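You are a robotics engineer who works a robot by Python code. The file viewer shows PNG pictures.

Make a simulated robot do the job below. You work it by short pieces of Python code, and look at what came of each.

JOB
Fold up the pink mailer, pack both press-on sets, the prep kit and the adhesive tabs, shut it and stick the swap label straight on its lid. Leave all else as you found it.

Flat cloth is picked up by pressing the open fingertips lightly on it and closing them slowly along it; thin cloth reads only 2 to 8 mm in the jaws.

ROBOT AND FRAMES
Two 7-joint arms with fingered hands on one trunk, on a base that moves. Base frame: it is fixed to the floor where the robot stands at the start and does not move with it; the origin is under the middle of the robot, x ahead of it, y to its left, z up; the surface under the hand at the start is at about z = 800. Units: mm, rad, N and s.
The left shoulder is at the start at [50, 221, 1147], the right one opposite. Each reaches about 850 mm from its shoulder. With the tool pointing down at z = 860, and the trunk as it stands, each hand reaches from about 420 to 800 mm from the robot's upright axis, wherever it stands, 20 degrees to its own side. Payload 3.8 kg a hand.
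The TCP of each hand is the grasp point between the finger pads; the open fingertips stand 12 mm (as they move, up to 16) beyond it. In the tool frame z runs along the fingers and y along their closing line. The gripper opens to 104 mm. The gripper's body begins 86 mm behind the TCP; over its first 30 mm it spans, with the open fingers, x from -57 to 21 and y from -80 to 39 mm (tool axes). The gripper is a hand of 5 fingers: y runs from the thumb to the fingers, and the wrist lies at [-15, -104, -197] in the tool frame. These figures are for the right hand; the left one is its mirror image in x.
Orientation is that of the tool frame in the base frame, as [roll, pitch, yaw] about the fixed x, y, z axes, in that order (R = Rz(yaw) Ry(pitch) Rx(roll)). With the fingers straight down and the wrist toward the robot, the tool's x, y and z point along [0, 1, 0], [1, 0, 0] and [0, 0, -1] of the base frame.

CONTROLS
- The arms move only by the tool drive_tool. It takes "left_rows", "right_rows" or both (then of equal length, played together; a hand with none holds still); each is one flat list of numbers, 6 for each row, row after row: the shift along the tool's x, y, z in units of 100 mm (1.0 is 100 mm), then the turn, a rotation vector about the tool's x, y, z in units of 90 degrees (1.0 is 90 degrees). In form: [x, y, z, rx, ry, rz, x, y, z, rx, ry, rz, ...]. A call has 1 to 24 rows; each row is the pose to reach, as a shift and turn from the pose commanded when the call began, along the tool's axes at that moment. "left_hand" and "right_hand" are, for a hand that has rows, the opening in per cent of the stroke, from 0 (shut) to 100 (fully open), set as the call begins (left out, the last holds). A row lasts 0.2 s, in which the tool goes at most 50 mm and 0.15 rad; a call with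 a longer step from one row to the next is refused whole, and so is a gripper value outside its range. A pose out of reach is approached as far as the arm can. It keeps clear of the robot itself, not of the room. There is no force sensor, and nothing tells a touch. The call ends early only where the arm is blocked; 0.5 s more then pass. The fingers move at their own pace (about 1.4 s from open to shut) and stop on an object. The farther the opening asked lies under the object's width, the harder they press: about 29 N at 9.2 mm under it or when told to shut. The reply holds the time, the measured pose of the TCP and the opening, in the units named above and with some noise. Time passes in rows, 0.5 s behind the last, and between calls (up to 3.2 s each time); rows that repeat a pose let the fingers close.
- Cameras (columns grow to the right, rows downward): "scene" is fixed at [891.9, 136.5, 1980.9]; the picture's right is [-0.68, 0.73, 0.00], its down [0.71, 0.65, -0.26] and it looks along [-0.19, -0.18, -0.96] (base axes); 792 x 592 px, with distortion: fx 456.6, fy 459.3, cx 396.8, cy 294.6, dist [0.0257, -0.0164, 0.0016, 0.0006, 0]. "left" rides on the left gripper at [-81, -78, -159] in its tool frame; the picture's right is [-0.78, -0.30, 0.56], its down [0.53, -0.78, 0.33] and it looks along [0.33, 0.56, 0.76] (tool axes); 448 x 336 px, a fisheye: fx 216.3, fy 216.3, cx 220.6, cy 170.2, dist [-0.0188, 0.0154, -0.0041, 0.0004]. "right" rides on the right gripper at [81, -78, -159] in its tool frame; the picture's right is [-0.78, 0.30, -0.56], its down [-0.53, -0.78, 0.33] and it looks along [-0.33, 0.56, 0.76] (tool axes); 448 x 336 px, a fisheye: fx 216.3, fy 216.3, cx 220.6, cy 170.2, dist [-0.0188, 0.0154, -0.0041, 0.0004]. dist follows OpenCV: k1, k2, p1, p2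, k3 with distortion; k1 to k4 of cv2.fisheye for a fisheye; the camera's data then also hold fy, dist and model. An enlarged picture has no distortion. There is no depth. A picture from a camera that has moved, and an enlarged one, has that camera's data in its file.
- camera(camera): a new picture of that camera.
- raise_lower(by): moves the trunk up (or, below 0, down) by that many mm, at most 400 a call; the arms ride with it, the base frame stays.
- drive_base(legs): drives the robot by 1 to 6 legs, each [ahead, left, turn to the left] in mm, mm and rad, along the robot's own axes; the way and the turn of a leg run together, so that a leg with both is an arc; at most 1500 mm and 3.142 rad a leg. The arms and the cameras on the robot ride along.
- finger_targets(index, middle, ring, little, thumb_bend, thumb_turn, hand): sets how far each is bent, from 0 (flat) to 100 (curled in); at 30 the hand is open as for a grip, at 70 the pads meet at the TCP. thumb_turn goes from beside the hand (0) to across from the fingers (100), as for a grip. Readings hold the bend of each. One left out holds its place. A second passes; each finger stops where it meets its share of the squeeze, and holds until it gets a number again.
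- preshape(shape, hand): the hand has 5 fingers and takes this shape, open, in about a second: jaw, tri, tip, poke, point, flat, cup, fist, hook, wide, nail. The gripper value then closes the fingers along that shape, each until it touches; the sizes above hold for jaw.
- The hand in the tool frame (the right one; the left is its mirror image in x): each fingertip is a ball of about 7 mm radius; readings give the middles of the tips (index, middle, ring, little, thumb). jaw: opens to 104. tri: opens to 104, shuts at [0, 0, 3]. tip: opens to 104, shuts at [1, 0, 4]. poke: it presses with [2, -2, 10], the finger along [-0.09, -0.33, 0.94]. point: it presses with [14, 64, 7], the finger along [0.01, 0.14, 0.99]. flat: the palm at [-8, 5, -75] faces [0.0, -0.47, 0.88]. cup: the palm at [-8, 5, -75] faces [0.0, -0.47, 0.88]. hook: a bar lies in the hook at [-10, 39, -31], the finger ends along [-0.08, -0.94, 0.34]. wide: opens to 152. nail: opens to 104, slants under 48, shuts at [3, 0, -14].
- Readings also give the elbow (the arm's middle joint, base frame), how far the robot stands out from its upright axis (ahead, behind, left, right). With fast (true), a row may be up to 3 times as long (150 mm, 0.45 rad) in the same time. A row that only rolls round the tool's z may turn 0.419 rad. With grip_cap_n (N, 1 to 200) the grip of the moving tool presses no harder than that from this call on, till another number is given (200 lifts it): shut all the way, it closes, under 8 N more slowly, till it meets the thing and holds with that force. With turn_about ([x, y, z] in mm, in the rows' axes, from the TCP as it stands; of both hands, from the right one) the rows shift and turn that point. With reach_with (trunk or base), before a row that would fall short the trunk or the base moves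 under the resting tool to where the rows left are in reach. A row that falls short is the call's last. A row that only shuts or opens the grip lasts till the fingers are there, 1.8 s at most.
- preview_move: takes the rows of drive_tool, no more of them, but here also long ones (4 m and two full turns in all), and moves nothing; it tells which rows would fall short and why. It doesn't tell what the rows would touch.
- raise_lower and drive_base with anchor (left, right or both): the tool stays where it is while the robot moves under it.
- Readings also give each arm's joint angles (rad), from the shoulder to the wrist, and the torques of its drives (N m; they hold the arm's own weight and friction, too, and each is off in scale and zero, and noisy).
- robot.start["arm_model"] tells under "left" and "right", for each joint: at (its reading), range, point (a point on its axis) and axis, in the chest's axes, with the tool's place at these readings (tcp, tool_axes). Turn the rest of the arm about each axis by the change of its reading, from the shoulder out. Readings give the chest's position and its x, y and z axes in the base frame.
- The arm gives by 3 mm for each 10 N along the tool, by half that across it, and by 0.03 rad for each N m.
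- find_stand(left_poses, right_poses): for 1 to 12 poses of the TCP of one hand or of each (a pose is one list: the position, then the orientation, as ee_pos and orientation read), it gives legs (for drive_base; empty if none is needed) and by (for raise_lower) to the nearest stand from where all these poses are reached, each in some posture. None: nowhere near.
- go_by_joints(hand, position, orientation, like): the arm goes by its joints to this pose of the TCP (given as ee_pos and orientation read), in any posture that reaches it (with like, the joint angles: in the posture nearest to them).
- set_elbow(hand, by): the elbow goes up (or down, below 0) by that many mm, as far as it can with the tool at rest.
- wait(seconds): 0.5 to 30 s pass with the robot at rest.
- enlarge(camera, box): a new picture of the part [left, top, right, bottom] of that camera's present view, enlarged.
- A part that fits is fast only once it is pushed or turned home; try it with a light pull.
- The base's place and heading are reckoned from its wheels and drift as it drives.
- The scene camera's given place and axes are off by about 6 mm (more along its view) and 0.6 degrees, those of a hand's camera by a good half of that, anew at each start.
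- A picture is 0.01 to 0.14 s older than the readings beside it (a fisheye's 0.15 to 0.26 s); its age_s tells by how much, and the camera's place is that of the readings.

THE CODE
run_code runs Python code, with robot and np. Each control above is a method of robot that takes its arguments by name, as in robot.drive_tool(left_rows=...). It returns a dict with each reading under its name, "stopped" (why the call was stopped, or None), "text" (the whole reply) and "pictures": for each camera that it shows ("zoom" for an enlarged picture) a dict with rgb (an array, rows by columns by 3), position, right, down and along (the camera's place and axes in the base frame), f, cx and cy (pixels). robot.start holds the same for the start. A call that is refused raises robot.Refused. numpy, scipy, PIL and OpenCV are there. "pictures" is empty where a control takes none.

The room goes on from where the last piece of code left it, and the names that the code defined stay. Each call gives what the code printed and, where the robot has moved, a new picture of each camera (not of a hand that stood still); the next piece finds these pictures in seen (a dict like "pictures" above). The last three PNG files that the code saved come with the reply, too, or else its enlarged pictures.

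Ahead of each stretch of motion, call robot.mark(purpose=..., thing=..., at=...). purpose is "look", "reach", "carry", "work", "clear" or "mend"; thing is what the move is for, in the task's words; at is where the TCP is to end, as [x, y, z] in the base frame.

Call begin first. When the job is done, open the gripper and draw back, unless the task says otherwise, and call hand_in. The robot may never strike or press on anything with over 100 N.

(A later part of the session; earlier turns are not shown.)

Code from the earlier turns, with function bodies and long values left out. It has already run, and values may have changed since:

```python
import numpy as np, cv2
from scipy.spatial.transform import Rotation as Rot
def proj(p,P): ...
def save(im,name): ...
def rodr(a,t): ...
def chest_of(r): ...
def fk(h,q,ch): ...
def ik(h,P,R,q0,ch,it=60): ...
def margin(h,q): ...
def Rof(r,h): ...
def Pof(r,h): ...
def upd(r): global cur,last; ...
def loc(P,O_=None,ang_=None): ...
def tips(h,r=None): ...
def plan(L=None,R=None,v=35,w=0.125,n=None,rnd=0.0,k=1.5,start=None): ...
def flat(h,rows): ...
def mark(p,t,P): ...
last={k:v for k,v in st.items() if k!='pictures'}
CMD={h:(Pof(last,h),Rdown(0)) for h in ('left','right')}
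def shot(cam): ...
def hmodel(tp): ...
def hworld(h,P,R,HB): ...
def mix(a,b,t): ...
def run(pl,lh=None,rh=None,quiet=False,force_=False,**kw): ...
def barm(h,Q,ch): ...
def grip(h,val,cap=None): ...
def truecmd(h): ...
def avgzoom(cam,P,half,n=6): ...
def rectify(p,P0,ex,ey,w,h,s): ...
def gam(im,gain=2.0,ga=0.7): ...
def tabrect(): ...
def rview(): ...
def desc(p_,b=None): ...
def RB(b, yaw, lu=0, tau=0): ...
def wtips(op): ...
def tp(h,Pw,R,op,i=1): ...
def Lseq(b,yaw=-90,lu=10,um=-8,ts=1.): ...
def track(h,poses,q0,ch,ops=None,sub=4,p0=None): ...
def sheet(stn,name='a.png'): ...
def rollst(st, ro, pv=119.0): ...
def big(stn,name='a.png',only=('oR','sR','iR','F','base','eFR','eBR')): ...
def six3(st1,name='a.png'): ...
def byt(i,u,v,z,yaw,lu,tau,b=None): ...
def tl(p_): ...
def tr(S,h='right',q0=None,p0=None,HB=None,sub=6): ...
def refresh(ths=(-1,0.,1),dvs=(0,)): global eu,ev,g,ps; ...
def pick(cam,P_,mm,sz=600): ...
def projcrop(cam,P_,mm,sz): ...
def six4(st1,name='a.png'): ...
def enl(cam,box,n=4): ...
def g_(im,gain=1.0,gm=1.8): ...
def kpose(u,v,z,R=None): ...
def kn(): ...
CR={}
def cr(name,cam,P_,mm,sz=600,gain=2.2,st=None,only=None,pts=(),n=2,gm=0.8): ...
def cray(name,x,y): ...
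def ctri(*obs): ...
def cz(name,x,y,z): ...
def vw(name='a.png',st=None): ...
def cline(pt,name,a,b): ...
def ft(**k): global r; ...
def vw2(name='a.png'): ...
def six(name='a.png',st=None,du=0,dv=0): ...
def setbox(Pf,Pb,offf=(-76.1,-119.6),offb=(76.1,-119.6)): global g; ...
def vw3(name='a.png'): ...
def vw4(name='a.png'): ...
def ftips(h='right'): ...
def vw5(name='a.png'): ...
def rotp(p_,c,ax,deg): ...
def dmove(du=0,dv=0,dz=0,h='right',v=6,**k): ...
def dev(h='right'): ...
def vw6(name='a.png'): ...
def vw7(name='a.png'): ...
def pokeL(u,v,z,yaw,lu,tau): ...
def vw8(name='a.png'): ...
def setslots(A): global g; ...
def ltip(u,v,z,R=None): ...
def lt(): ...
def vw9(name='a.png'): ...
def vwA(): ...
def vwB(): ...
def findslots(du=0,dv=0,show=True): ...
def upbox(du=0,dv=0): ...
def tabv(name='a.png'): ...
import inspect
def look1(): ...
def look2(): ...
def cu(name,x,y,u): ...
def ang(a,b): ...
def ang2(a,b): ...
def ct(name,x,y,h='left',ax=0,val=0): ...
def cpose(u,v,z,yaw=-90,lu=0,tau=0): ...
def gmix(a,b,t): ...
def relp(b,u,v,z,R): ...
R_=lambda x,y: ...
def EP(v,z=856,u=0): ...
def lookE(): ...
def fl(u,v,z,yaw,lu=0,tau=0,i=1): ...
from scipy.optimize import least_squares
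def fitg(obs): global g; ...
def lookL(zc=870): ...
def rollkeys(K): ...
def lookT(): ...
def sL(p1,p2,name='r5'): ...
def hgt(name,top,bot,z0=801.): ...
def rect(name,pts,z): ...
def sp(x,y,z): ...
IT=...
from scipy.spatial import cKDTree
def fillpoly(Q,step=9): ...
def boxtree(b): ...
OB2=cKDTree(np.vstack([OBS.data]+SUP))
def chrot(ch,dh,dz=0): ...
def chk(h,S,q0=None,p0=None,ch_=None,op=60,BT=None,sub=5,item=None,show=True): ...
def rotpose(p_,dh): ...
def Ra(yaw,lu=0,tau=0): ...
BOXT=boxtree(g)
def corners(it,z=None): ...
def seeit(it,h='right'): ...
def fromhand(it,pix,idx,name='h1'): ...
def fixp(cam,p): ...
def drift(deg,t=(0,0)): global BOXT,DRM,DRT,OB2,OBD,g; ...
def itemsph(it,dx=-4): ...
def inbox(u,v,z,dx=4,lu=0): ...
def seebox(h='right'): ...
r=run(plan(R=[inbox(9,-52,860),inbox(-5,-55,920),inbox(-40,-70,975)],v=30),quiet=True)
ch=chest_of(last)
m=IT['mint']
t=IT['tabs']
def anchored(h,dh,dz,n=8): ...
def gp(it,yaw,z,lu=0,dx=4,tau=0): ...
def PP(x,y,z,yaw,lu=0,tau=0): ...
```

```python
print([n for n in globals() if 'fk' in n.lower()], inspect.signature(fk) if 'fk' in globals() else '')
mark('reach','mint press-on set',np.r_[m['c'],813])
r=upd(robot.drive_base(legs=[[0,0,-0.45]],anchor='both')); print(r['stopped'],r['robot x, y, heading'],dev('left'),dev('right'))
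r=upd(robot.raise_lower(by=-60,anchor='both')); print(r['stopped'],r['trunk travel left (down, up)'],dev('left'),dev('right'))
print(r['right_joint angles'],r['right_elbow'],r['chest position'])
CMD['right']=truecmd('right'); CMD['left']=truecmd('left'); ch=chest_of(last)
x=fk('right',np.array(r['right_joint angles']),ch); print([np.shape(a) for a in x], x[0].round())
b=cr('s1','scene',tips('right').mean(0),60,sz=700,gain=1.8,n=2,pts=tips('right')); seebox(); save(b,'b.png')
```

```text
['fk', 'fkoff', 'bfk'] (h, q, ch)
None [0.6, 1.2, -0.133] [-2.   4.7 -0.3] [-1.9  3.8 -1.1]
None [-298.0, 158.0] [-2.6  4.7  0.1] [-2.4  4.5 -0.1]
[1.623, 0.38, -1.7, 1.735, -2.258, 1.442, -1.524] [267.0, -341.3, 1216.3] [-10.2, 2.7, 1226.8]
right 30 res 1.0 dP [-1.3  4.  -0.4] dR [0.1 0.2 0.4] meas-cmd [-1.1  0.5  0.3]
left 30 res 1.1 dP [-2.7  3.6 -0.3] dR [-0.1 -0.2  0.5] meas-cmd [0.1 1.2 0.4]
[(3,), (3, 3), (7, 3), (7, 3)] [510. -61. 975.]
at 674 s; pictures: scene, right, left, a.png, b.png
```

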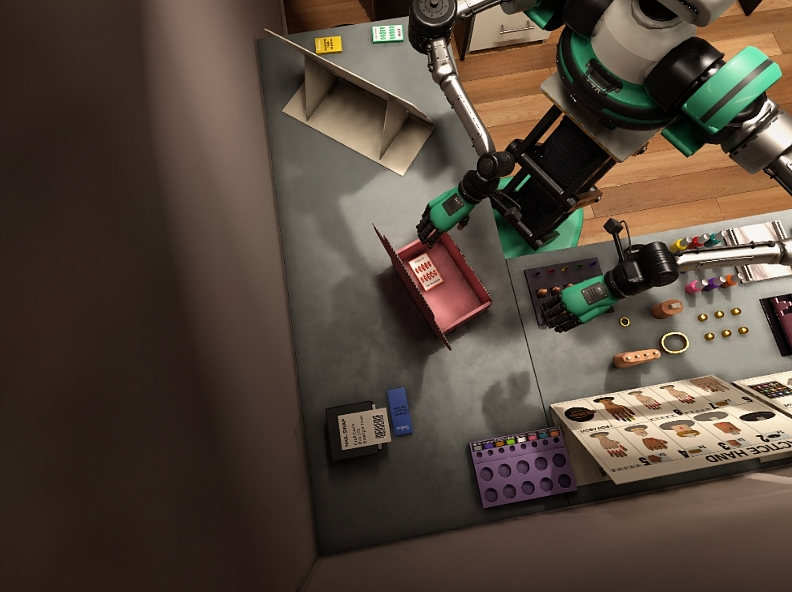

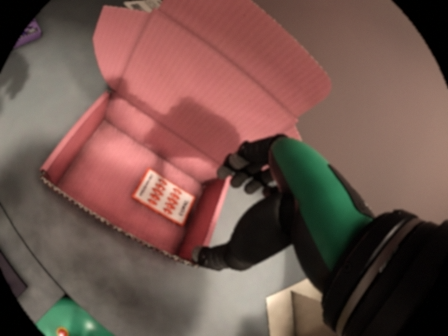

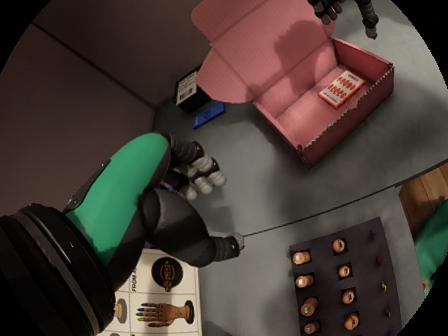

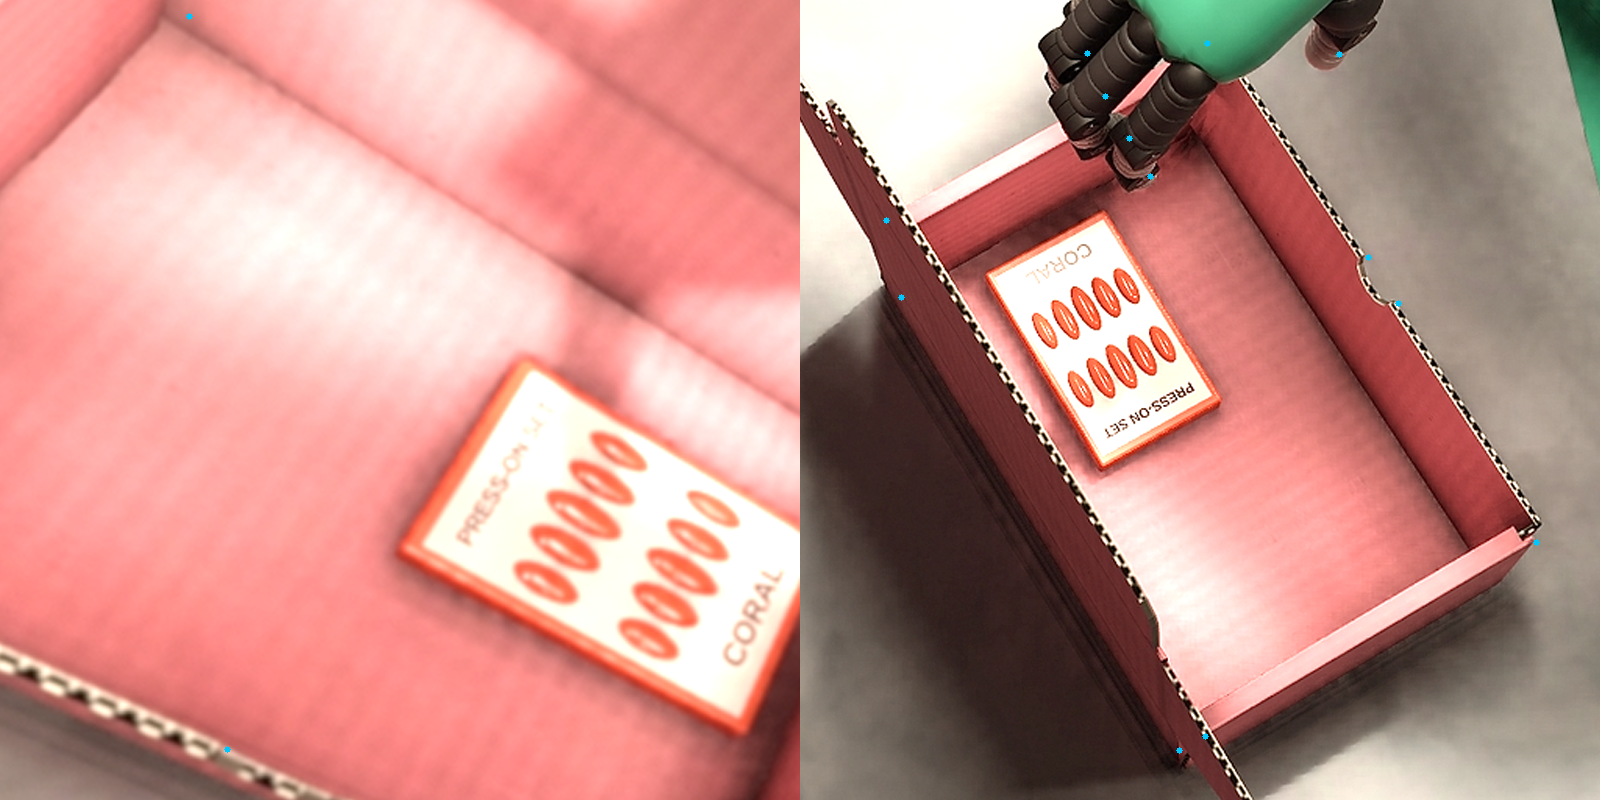

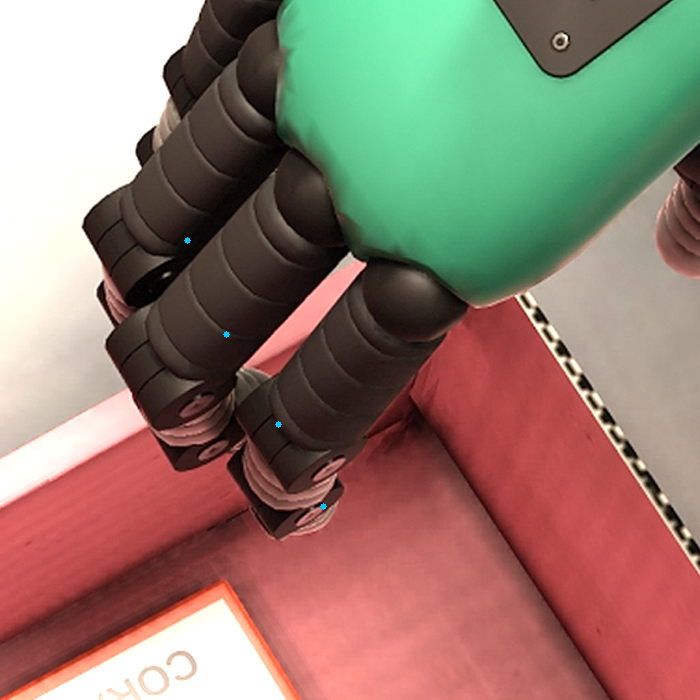

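```python
drift(0.5); m=IT['mint']; t=IT['tabs']
RNG={h:np.array(robot.start['arm_model'][h]['range']) for h in('left','right')}
def optpath(h,goal,HB,q0=None,seed=None,N=8,clr=45,mg=0.22,maxtilt=50):
    ch_=chest_of(last); q0=np.array(last[h+'_joint angles'] if q0 is None else q0,float)
    qg,e=ik(h,*goal,np.array(q0 if seed is None else seed,float),ch_,it=200)
    X0=np.array([q0+(qg-q0)*i/N for i in range(1,N+1)])
    def res(x):
        Q=np.vstack([q0,x.reshape(N,7)]); out=[(np.diff(Q,axis=0)*3).ravel(),(np.diff(Q,2,axis=0)*8).ravel()]
        out.append((np.maximum(0,mg-np.minimum(Q[1:]-RNG[h][:,0],RNG[h][:,1]-Q[1:]))*25).ravel())
        Qs=np.vstack([Q[1:],(Q[1:]+Q[:-1])/2]); B,rr,_=barm(h,Qs,ch_); Hs=[]; tl=[]
        for q in Qs:
            f=fk(h,q,ch_); Hs.append(hworld(h,f[0],f[1],HB)); tl.append(max(0,np.cos(np.radians(maxtilt))+f[1][2,2]))
        Hs=np.array(Hs); A=np.concatenate([np.dstack([B,np.tile(rr,(len(Qs),1))]),Hs],axis=1); Pn=A[...,:3].reshape(-1,3); rad=A[...,3].ravel()
        for T,c in ((OB2,clr),(BOXT,15)): out.append(np.maximum(0,c-(T.query(Pn,distance_upper_bound=150)[0].clip(0,150)-rad)).reshape(len(Qs),-1).max(1)*0.25)
        out.append(np.maximum(0,835-(Hs[...,2]-Hs[...,3]).min(1))*0.1); out.append(np.maximum(0,290-(np.linalg.norm(Hs[...,:2],axis=2)-Hs[...,3]).min(1))*0.1); out.append(np.array(tl)*20)
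        f=fk(h,Q[-1],ch_); out.append((f[0]-goal[0])*0.5); out.append(Rot.from_matrix(f[1].T@goal[1]).as_rotvec()*100)
        return np.concatenate(out)
    best=None
    for bump in (0,1):
        X=X0.copy()
        if bump:
            for i in range(N-1):
                f=fk(h,X[i],ch_); s_=np.sin(np.pi*(i+1)/N); X[i],_=ik(h,f[0]+[0,0,230*s_],rodr(f[1][:,0],0)@f[1],X[i],ch_)
        s=least_squares(res,X.ravel(),max_nfev=14,diff_step=1e-3,x_scale=1.)
        print('cost',round(s.cost,1))
        if best is None or s.cost<best.cost: best=s
    Q=best.x.reshape(N,7); S=[fk(h,q,ch_)[:2] for q in Q]; S[-1]=goal
    for q,p_ in zip(Q,S): print(q.round(2),p_[0].round(),p_[1][:,2].round(2))
    return S,Q
import time; t0=time.time()
HBi=np.vstack([hmodel(wtips(75)),itemsph(m)])
SM,QM=optpath('right',gp(m,-134,885),HBi,seed=[0.9,1.9,-1.6,1.8,-2.1,1.15,-0.7]); print(time.time()-t0)
chk('right',SM+[gp(m,-134,813)],op=75,item=itemsph(m)); pl=plan(R=SM+[gp(m,-134,813)],v=45); print(len(pl['right']))
q=robot.preview_move(right_rows=flat('right',SM+[gp(m,-134,813)])); print(q['text'][:400])
```

```text
cost 944.7
cost 7.1
[ 1.65  0.61 -1.52  1.72 -2.05  1.56 -1.49] [ 520. -157. 1037.] [-0.06  0.18 -0.98]
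[ 1.67  0.85 -1.36  1.71 -1.86  1.66 -1.45] [ 507. -255. 1098.] [-0.04  0.36 -0.93]
[ 1.68  1.09 -1.24  1.7  -1.72  1.74 -1.4 ] [ 472. -354. 1147.] [ 0.07  0.5  -0.87]
[ 1.67  1.34 -1.17  1.69 -1.65  1.78 -1.33] [ 420. -452. 1165.] [ 0.22  0.53 -0.82]
[ 1.62  1.57 -1.19  1.71 -1.66  1.76 -1.24] [ 359. -540. 1136.] [ 0.34  0.46 -0.82]
[ 1.5   1.75 -1.3   1.75 -1.75  1.68 -1.13] [ 285. -610. 1060.] [ 0.33  0.3  -0.89]
[ 1.35  1.9  -1.49  1.82 -1.92  1.54 -0.99] [ 188. -656.  964.] [ 0.19  0.13 -0.97]
[ 1.18  2.02 -1.72  1.9  -2.13  1.36 -0.85] [  64. -671.  885.] [ 0.  0. -1.]
24.848408699035645
right e0 m0.47 sign99/171 box85/59 d387
  e0 m0.38 sign135/109 box112/66 d437
  e0 m0.30 sign124/77 box213/139 d532
  e0 m0.25 sign114/56 box320/246 d638
  e0 m0.24 sign111/45 box417/343 d741
  e0 m0.25 sign118/44 box492/423 d830
  e0 m0.32 sign144/73 box526/495 d900
  e0 m0.45 sign150/120 box535/553 d945
  e0 m0.54 sign137/138 box543/557 d965 [ 1.35  1.88 -2.02  1.76 -2.21  1.26 -0.75] elbow [-103. -497. 1230.]
26
every row is in reach
right fingertips at the last pose, as now bent (base frame): [[38.0, -705.0, 809.0], [27.0, -692.0, 809.0], [14.0, -680.0, 813.0], [4.0, -671.0, 825.0], [92.0, -640.0, 810.0]]
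at 674 s; pictures: scene
```

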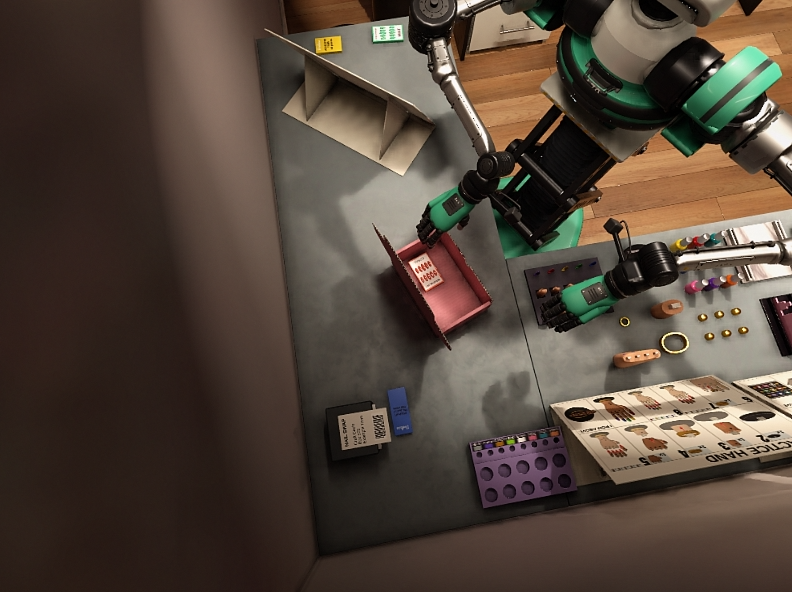

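```python
r=run(plan(R=SM,v=45),rh=73,quiet=True); print(dev('right'),r['right_joint angles'],r['right_elbow'])
seeit(m); p_,M_=CR['h1']; print((proj(p_,corners(m))*M_[0,0]+M_[:,2]).round())
```

```text
[-0.7  0.2 -0.8] [1.367, 2.046, -1.836, 1.908, -2.189, 1.417, -0.881] [-140.8, -479.5, 1246.3]
[[704. 370.]
 [595. 721.]
 [  7. 439.]
 [205.  79.]]
at 680 s; pictures: scene, right, a.png
```

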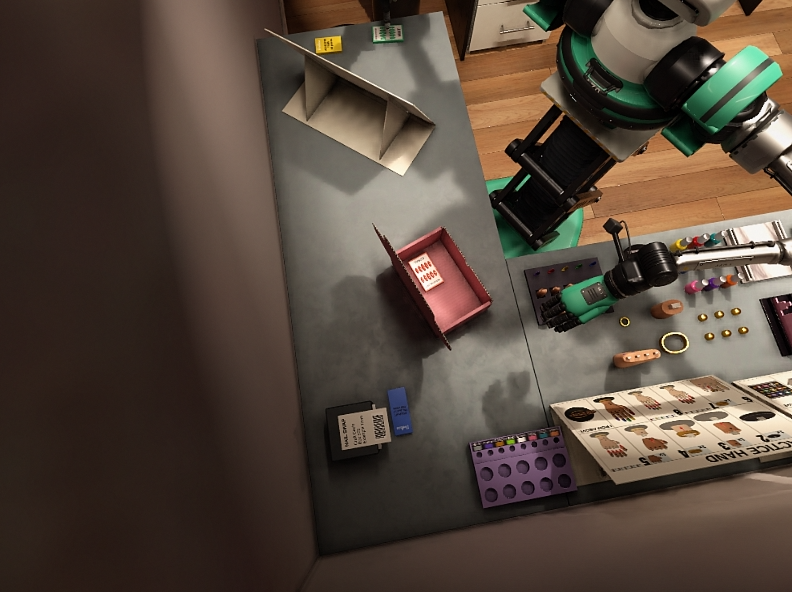

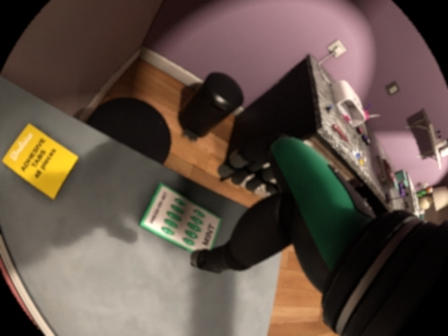

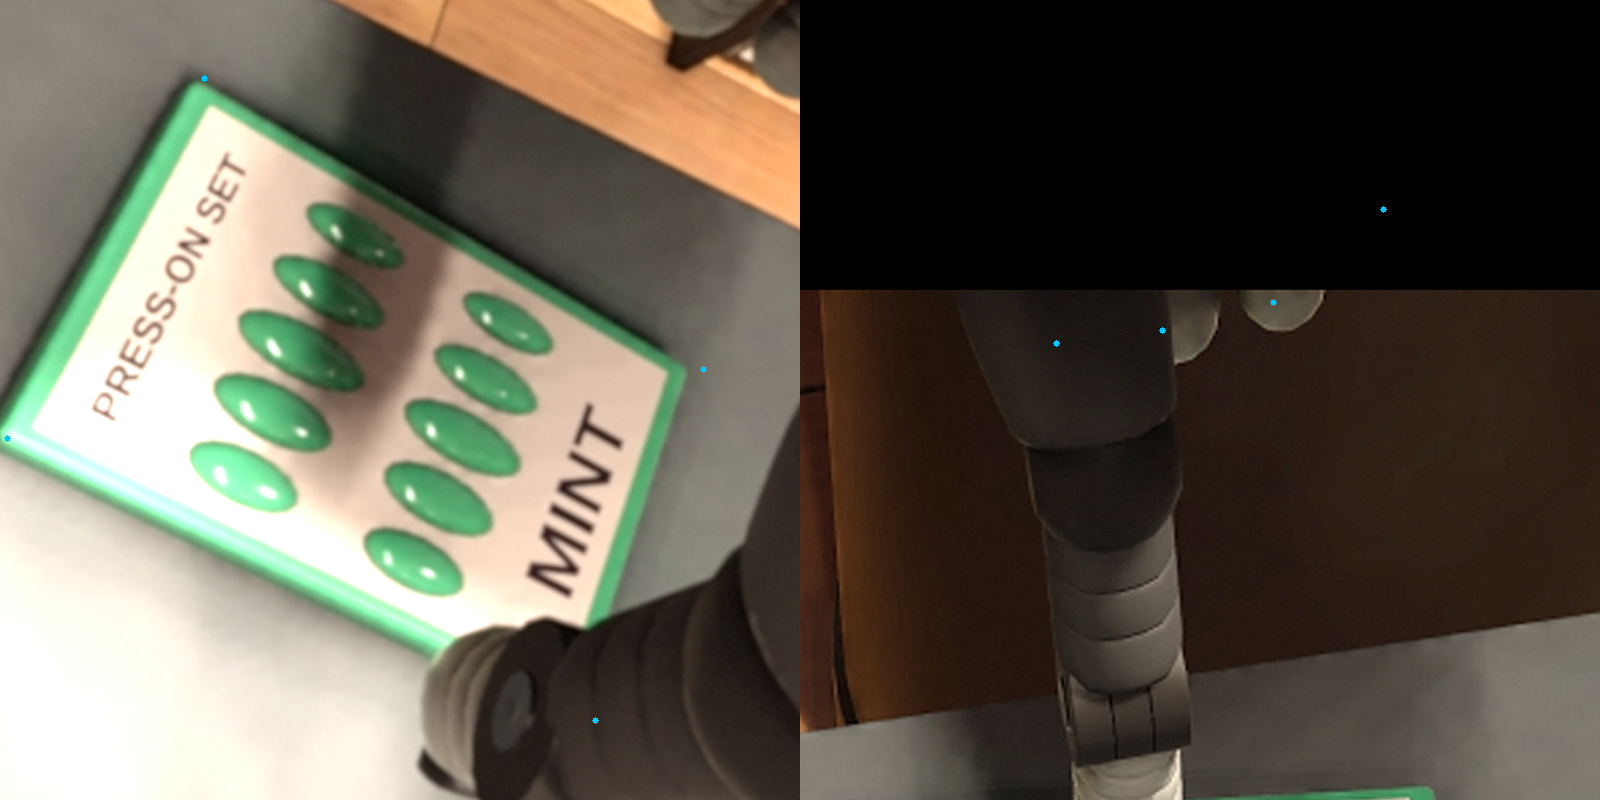

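```python
mi=fromhand(m,[(686,368),(6,436),(197,81)],[0,2,3])
G=gp(mi,mi['a']-270,812)
r=run(plan(R=[(G[0]+[0,0,25],G[1]),(G[0]+[0,0,1.5],G[1])],v=18),rh=70,quiet=True); print(dev('right'),tips('right').round()[[0,1,4]])
r=run(plan(R=[G],v=1),rh=40,quiet=True,grip_cap_n=12); print(r['right_opening'],dev('right'))
mark('carry','mint press-on set',inbox(10,52,816)[0])
r=run(plan(R=[(G[0]+[0,0,72],G[1])],v=25),quiet=True); print(r['right_opening'],dev('right')); seeit(dict(mi,z=883))
SB=SM[-2::-1][:-1]+[PP(515,-120,1020,-18,0,-5),inbox(-5,30,960),inbox(6,50,900)]
chk('right',SB+[inbox(10,52,816)],op=57,item=itemsph(m)); q=robot.preview_move(right_rows=flat('right',SB+[inbox(10,52,816)])); print(q['text'][:300])
print('left hand at',loc(tips('left')).round().tolist(),loc(Pof(last,'left')+Rof(last,'left')@[-81,-78,-159]).round())
```

```text
shift [ 1.5 -0.6] turn 0.0 res [2.  1.5 0.7]
[-1.5 -0.3  0.2] [[  37. -706.  810.]
 [  26. -695.  809.]
 [  94. -640.  810.]]
52.1 [-0.8 -0.2  0.6]
51.8 [-1.1  0.1 -0.9]
right e0 m0.42 sign144/106 box530/549 d940
  e0 m0.30 sign140/65 box527/487 d892
  e0 m0.25 sign118/44 box481/413 d815
  e0 m0.25 sign111/49 box402/327 d723
  e0 m0.27 sign114/56 box300/227 d618
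  e0 m0.32 sign124/83 box192/119 d510
  e0 m0.43 sign113/120 box92/68 d408
  e0 m0.40 sign74/201 box61/40 d296
  e0 m0.27 sign82/311 box42/19 d268
  e0 m0.15 sign92/291 box26/7 d258 [ 1.3  -0.26 -1.81  0.67 -2.36  1.05 -1.69] elbow [ 267. -156. 1127.]
every row is in reach
right fingertips at the last pose, as now bent (base frame): [[630.0, 35.0, 812.0], [624.0, 19.0, 812.0], [619.0, 3.0, 816.0], [611.0, -11.0, 828.0], [562.0, 51.0, 813.0]]
left hand at [[-129.0, 200.0, 998.0], [-128.0, 217.0, 998.0], [-125.0, 233.0, 1001.0], [-124.0, 248.0, 1013.0], [-192.0, 214.0, 993.0]] [-261.  141. 1150.]
at 684 s; pictures: scene, right, a.png
```

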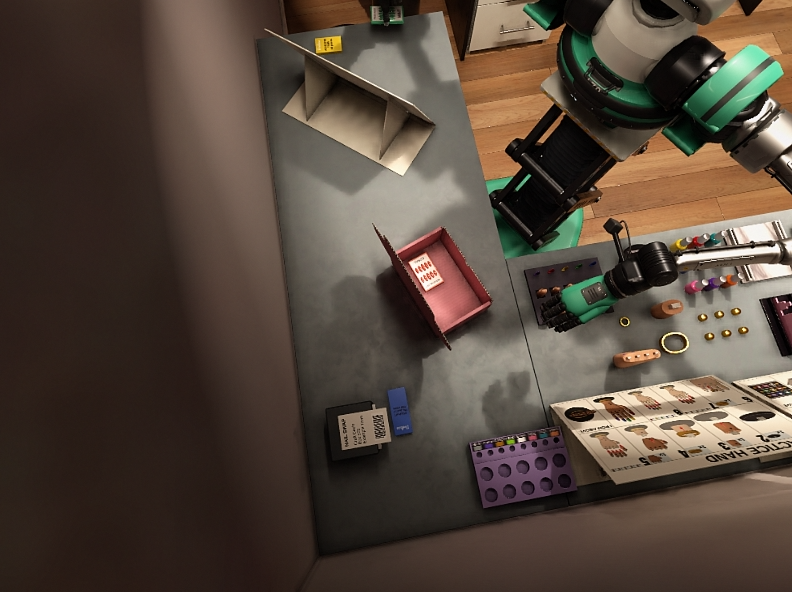

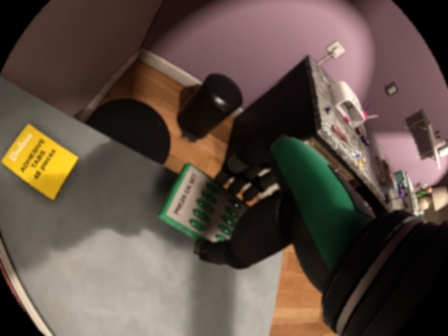

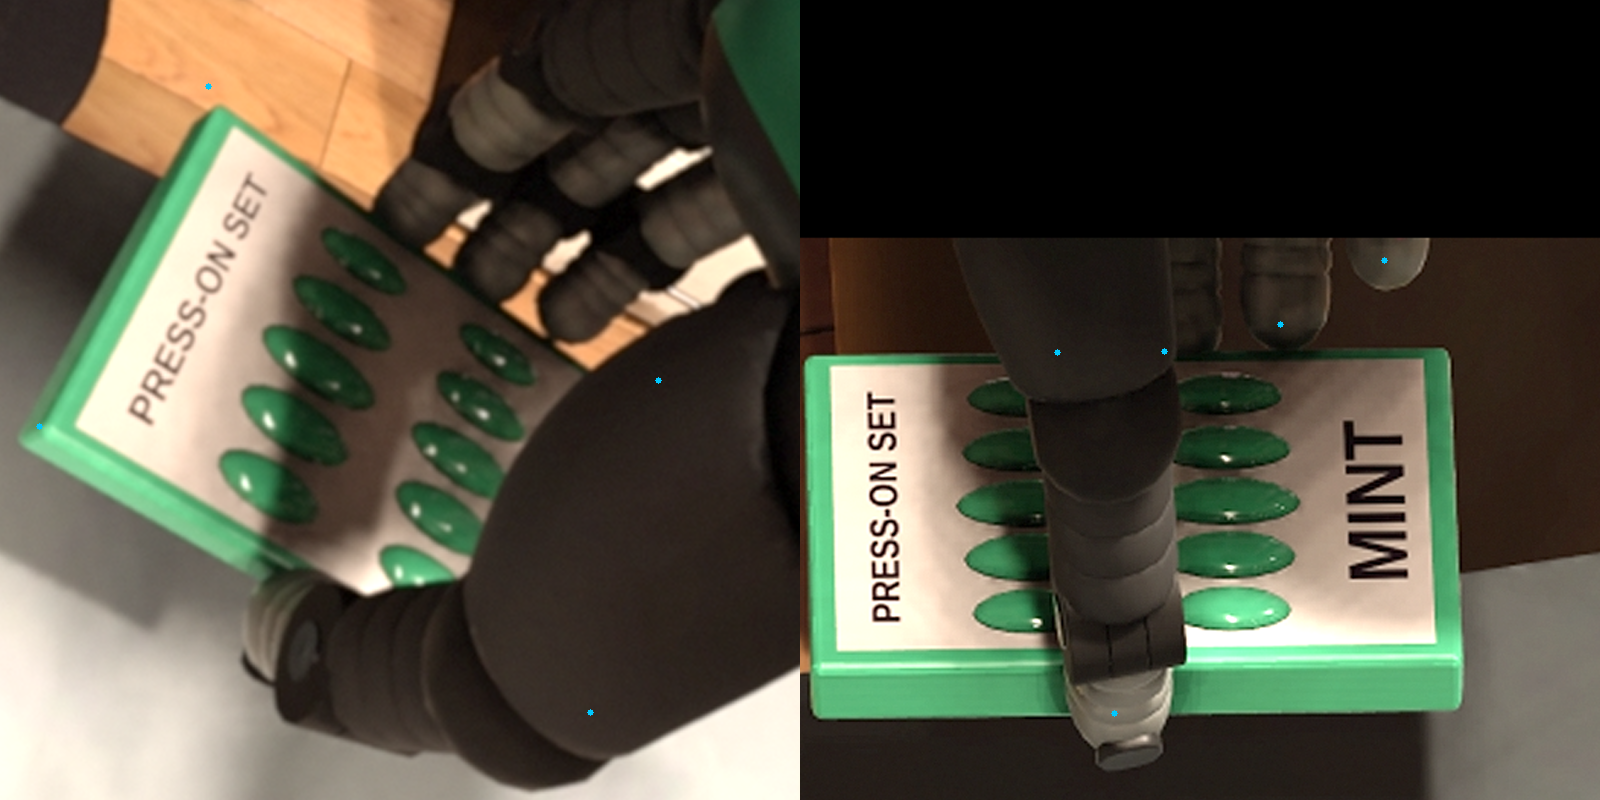

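```python
r=run(plan(R=SB,v=40),quiet=True); print(r['right_opening'],dev('right'),r['right_joint angles']); seebox()
```

```text
50.8 [ 0.8  0.  -1.8] [1.438, -0.119, -1.695, 0.983, -2.344, 1.25, -1.676]
at 692 s; pictures: scene, right, a.png
```

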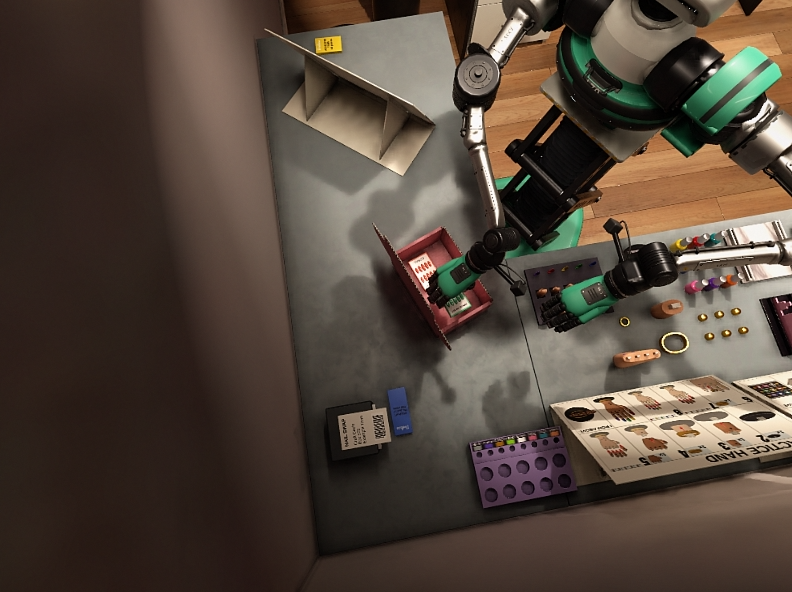

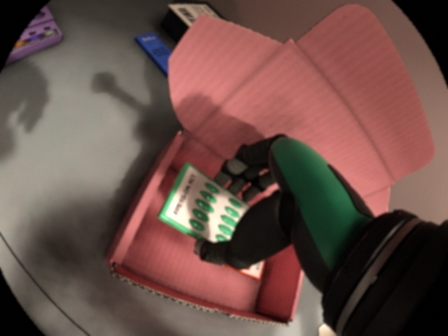

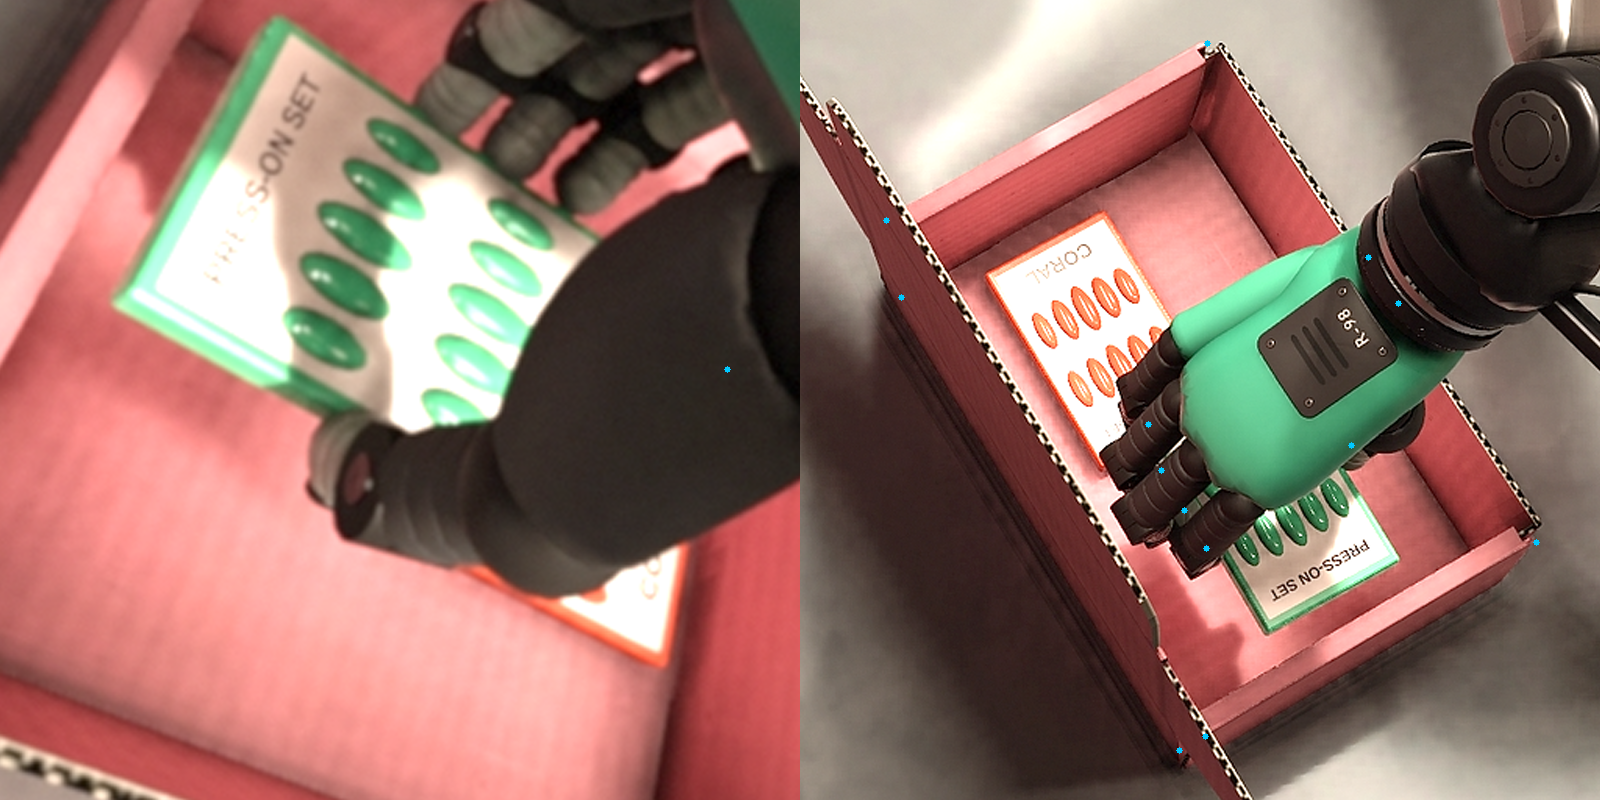

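```python
vc=np.mean([loc(cz('s3',x-800,y,814))[1] for x,y in ((1105,470),(1222,405))]); vm=np.mean([loc(cz('s3',x-800,y,898))[1] for x,y in ((1265,635),(1398,562))]); print('coral end',vc,'mint far end',vm)
dv=np.clip((vc+111-95.7)/2+95.7-vm,-4,8); print(dv)
r=run(plan(R=[inbox(9,50+dv,840),inbox(10,50+dv,816)],v=20),quiet=True); print(r['right_opening'],dev('right'))
mark('clear','mint press-on set',inbox(0,30,950)[0])
r=grip('right',66)
r=run(plan(R=[inbox(9,50+dv,860),inbox(-5,35,930),PP(520,-80,1000,-18,0,-3)],v=32),quiet=True); print(dev('right'))
seebox()
t=IT['tabs']
ST,QT=optpath('right',gp(t,-131,890),np.vstack([hmodel(wtips(72)),itemsph(t)]),seed=[0.7,1.5,-1.2,1.05,-2.0,1.25,-1.15],clr=42)
chk('right',ST+[gp(t,-131,813)],op=70,item=itemsph(t)); q=robot.preview_move(right_rows=flat('right',ST+[gp(t,-131,813)])); print(q['text'][:300])
```

```text
coral end -1.5041692851908508 mint far end 101.00449646624375
1.5934188911608231
50.7 [-0.4  0.5 -0.6]
right opening 70.0 None
[-0.2  0.4  0.1]
cost 5.4
cost 166.3
[ 1.64  0.51 -1.44  1.61 -2.15  1.32 -1.48] [ 590.  -96. 1092.] [ 0.16  0.36 -0.92]
[ 1.69  0.64 -1.36  1.41 -2.07  1.2  -1.38] [ 656. -210. 1166.] [ 0.38  0.51 -0.77]
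[ 1.72  0.83 -1.35  1.22 -2.03  1.13 -1.3 ] [ 673. -399. 1196.] [ 0.61  0.43 -0.66]
[ 1.74  1.03 -1.4   1.07 -2.04  1.1  -1.24] [ 615. -599. 1182.] [ 0.74  0.22 -0.63]
[ 1.77  1.2  -1.46  0.97 -2.04  1.1  -1.19] [ 518. -742. 1162.] [ 0.77  0.01 -0.63]
[ 1.75  1.33 -1.54  0.95 -2.04  1.13 -1.16] [ 428. -809. 1107.] [ 0.69 -0.1  -0.71]
[ 1.65  1.4  -1.69  1.   -2.03  1.24 -1.15] [ 338. -812.  999.] [ 0.43 -0.09 -0.9 ]
[ 1.5   1.45 -1.87  1.1  -2.03  1.38 -1.18] [ 220. -778.  890.] [ 0.  0. -1.]
right e0 m0.57 sign94/209 box67/15 d378
  e0 m0.68 sign109/221 box77/13 d388
  e0 m0.73 sign135/229 box179/115 d472
  e0 m0.71 sign153/148 box328/271 d598
  e0 m0.70 sign93/66 box450/419 d750
  e0 m0.70 sign83/32 box530/540 d885
  e0 m0.72 sign96/43 box552/569 d949
  e0 m0.59 sign62/44 box533/551 d933
  e0 m0.63 sign25/26 box526/543 d921 [ 1.02  1.3  -1.5   0.91 -2.04  1.25 -1.15] elbow [  51. -505. 1164.]
every row is in reach
right fingertips at the last pose, as now bent (base frame): [[196.0, -813.0, 809.0], [184.0, -801.0, 809.0], [172.0, -790.0, 813.0], [160.0, -781.0, 825.0], [247.0, -745.0, 810.0]]
at 697 s; pictures: scene, right, a.png
```

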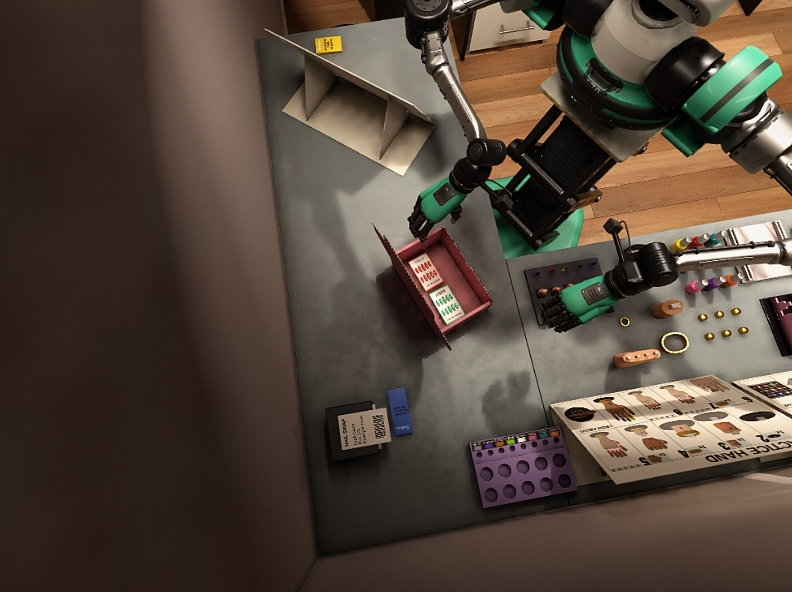

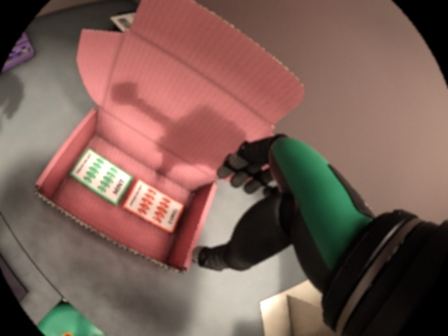

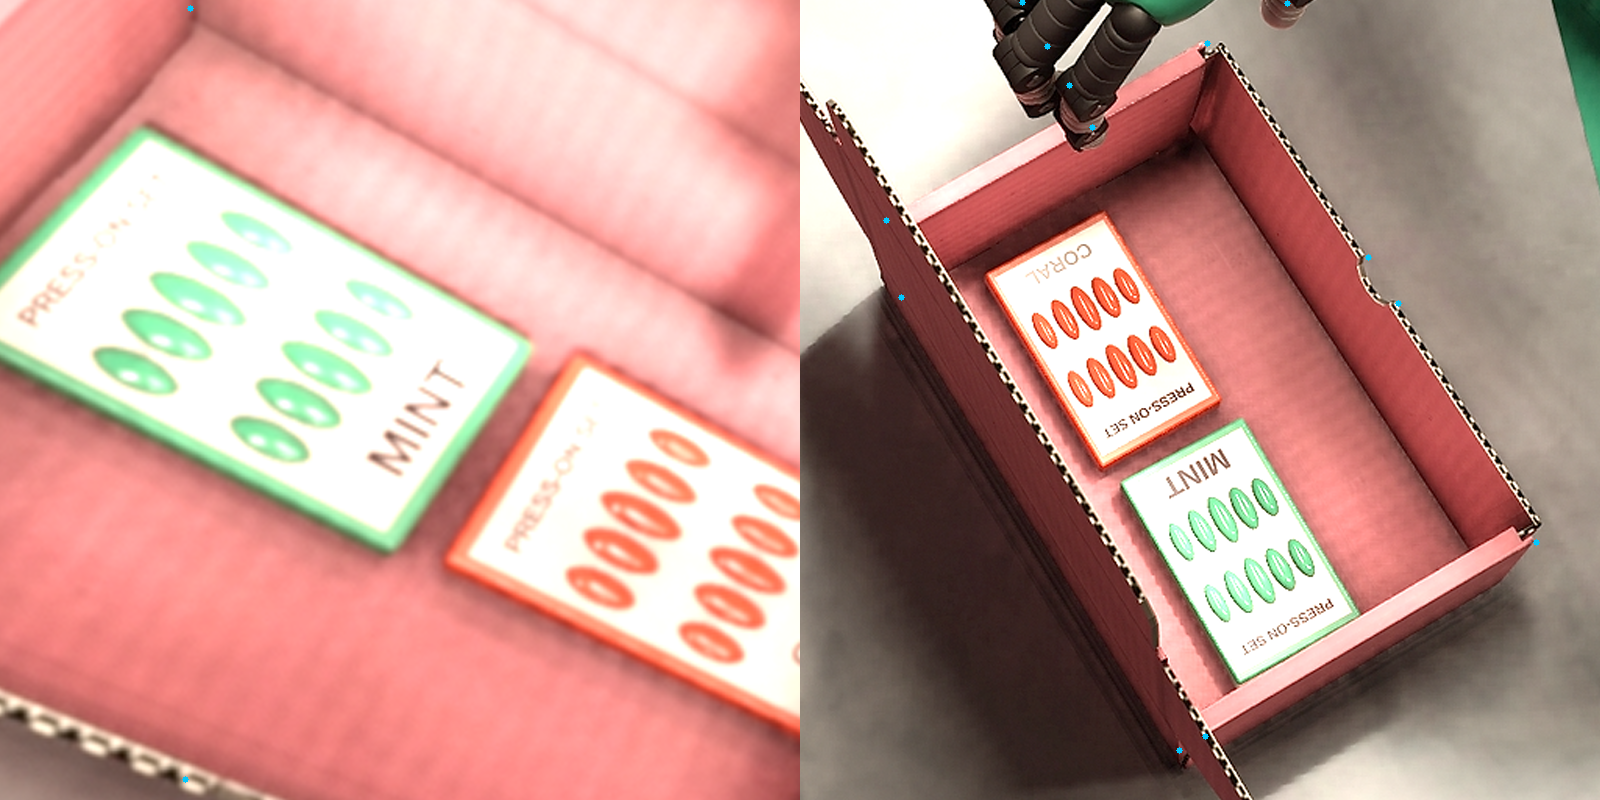

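```python
CR['full']=(shot('scene'),np.array([[1,0,0],[0,1,0.]]))
w1,w2=cz('full',256,40,801),cz('full',316,555,801); print(w1.round(),w2.round())
wd=(w2-w1)/np.linalg.norm(w2-w1); WALL=np.array([w1+wd*s+[0,0,z] for s in np.arange(-200,1600,15) for z in np.arange(0,800,15)])
OB2=cKDTree(np.vstack([OB2.data,WALL]))
def lerpP(a,b,s): return mix(a,b,s)
ST=SM[:5]+[PP(280,-640,1075,-112,12,-12),PP(228,-745,975,-126,6,-8),gp(t,-131,890,tau=-3)]
for tau in (0,-6):
    chk('right',ST+[gp(t,-131,813,tau=tau)],op=70,item=itemsph(t))
q=robot.preview_move(right_rows=flat('right',ST+[gp(t,-131,813)])); print(q['text'][:300])
```

```text
[ 350. -966.  801.] [1248.  201.  801.]
right e0 m0.41 sign93/171 box84/59 d396
  e0 m0.33 sign121/117 box112/68 d445
  e0 m0.26 sign124/85 box213/143 d538
  e0 m0.22 sign114/58 box320/249 d643
  e0 m0.23 sign111/46 box417/345 d745
  e0 m0.17 sign123/54 box441/427 d834
  e0 m0.23 sign91/83 box449/460 d857
  e0 m0.48 sign67/68 box507/527 d914
  e0 m0.67 sign25/26 box526/543 d921 [ 1.14  1.3  -1.67  0.91 -1.99  1.22 -1.14] elbow [  55. -506. 1170.]
right e0 m0.41 sign93/171 box84/59 d396
  e0 m0.33 sign121/117 box112/68 d445
  e0 m0.26 sign124/85 box213/143 d538
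  e0 m0.22 sign114/58 box320/249 d643
  e0 m0.23 sign111/46 box417/345 d745
  e0 m0.17 sign123/54 box441/427 d834
  e0 m0.23 sign91/83 box449/460 d857
  e0 m0.48 sign67/68 box507/527 d914
  e0 m0.68 sign35/30 box525/541 d923 [ 1.13  1.38 -1.68  1.06 -2.05  1.15 -0.99] elbow [  34. -511. 1180.]
every row is in reach
right fingertips at the last pose, as now bent (base frame): [[196.0, -813.0, 809.0], [184.0, -801.0, 809.0], [172.0, -790.0, 813.0], [160.0, -781.0, 825.0], [247.0, -745.0, 810.0]]
at 697 s; pictures: scene
```

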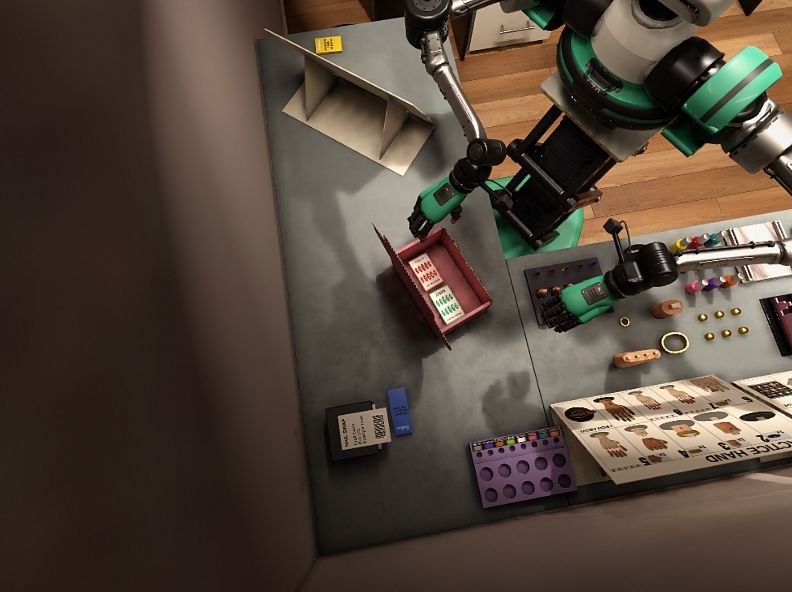

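```python
mark('reach','adhesive tabs',gp(t,-131,813)[0])
r=run(plan(R=ST,v=45),rh=70,quiet=True); print(dev('right'),r['right_joint angles'],r['right_elbow'])
seeit(t); p_,M_=CR['h1']; print((proj(p_,corners(t))*M_[0,0]+M_[:,2]).round())
```

```text
[-2.5 -1.1  0.9] [1.161, 1.504, -1.477, 1.19, -2.101, 1.377, -1.124] [4.4, -517.4, 1202.7]
[[673. 351.]
 [561. 693.]
 [ 63. 460.]
 [244. 115.]]
at 704 s; pictures: scene, right, a.png
```

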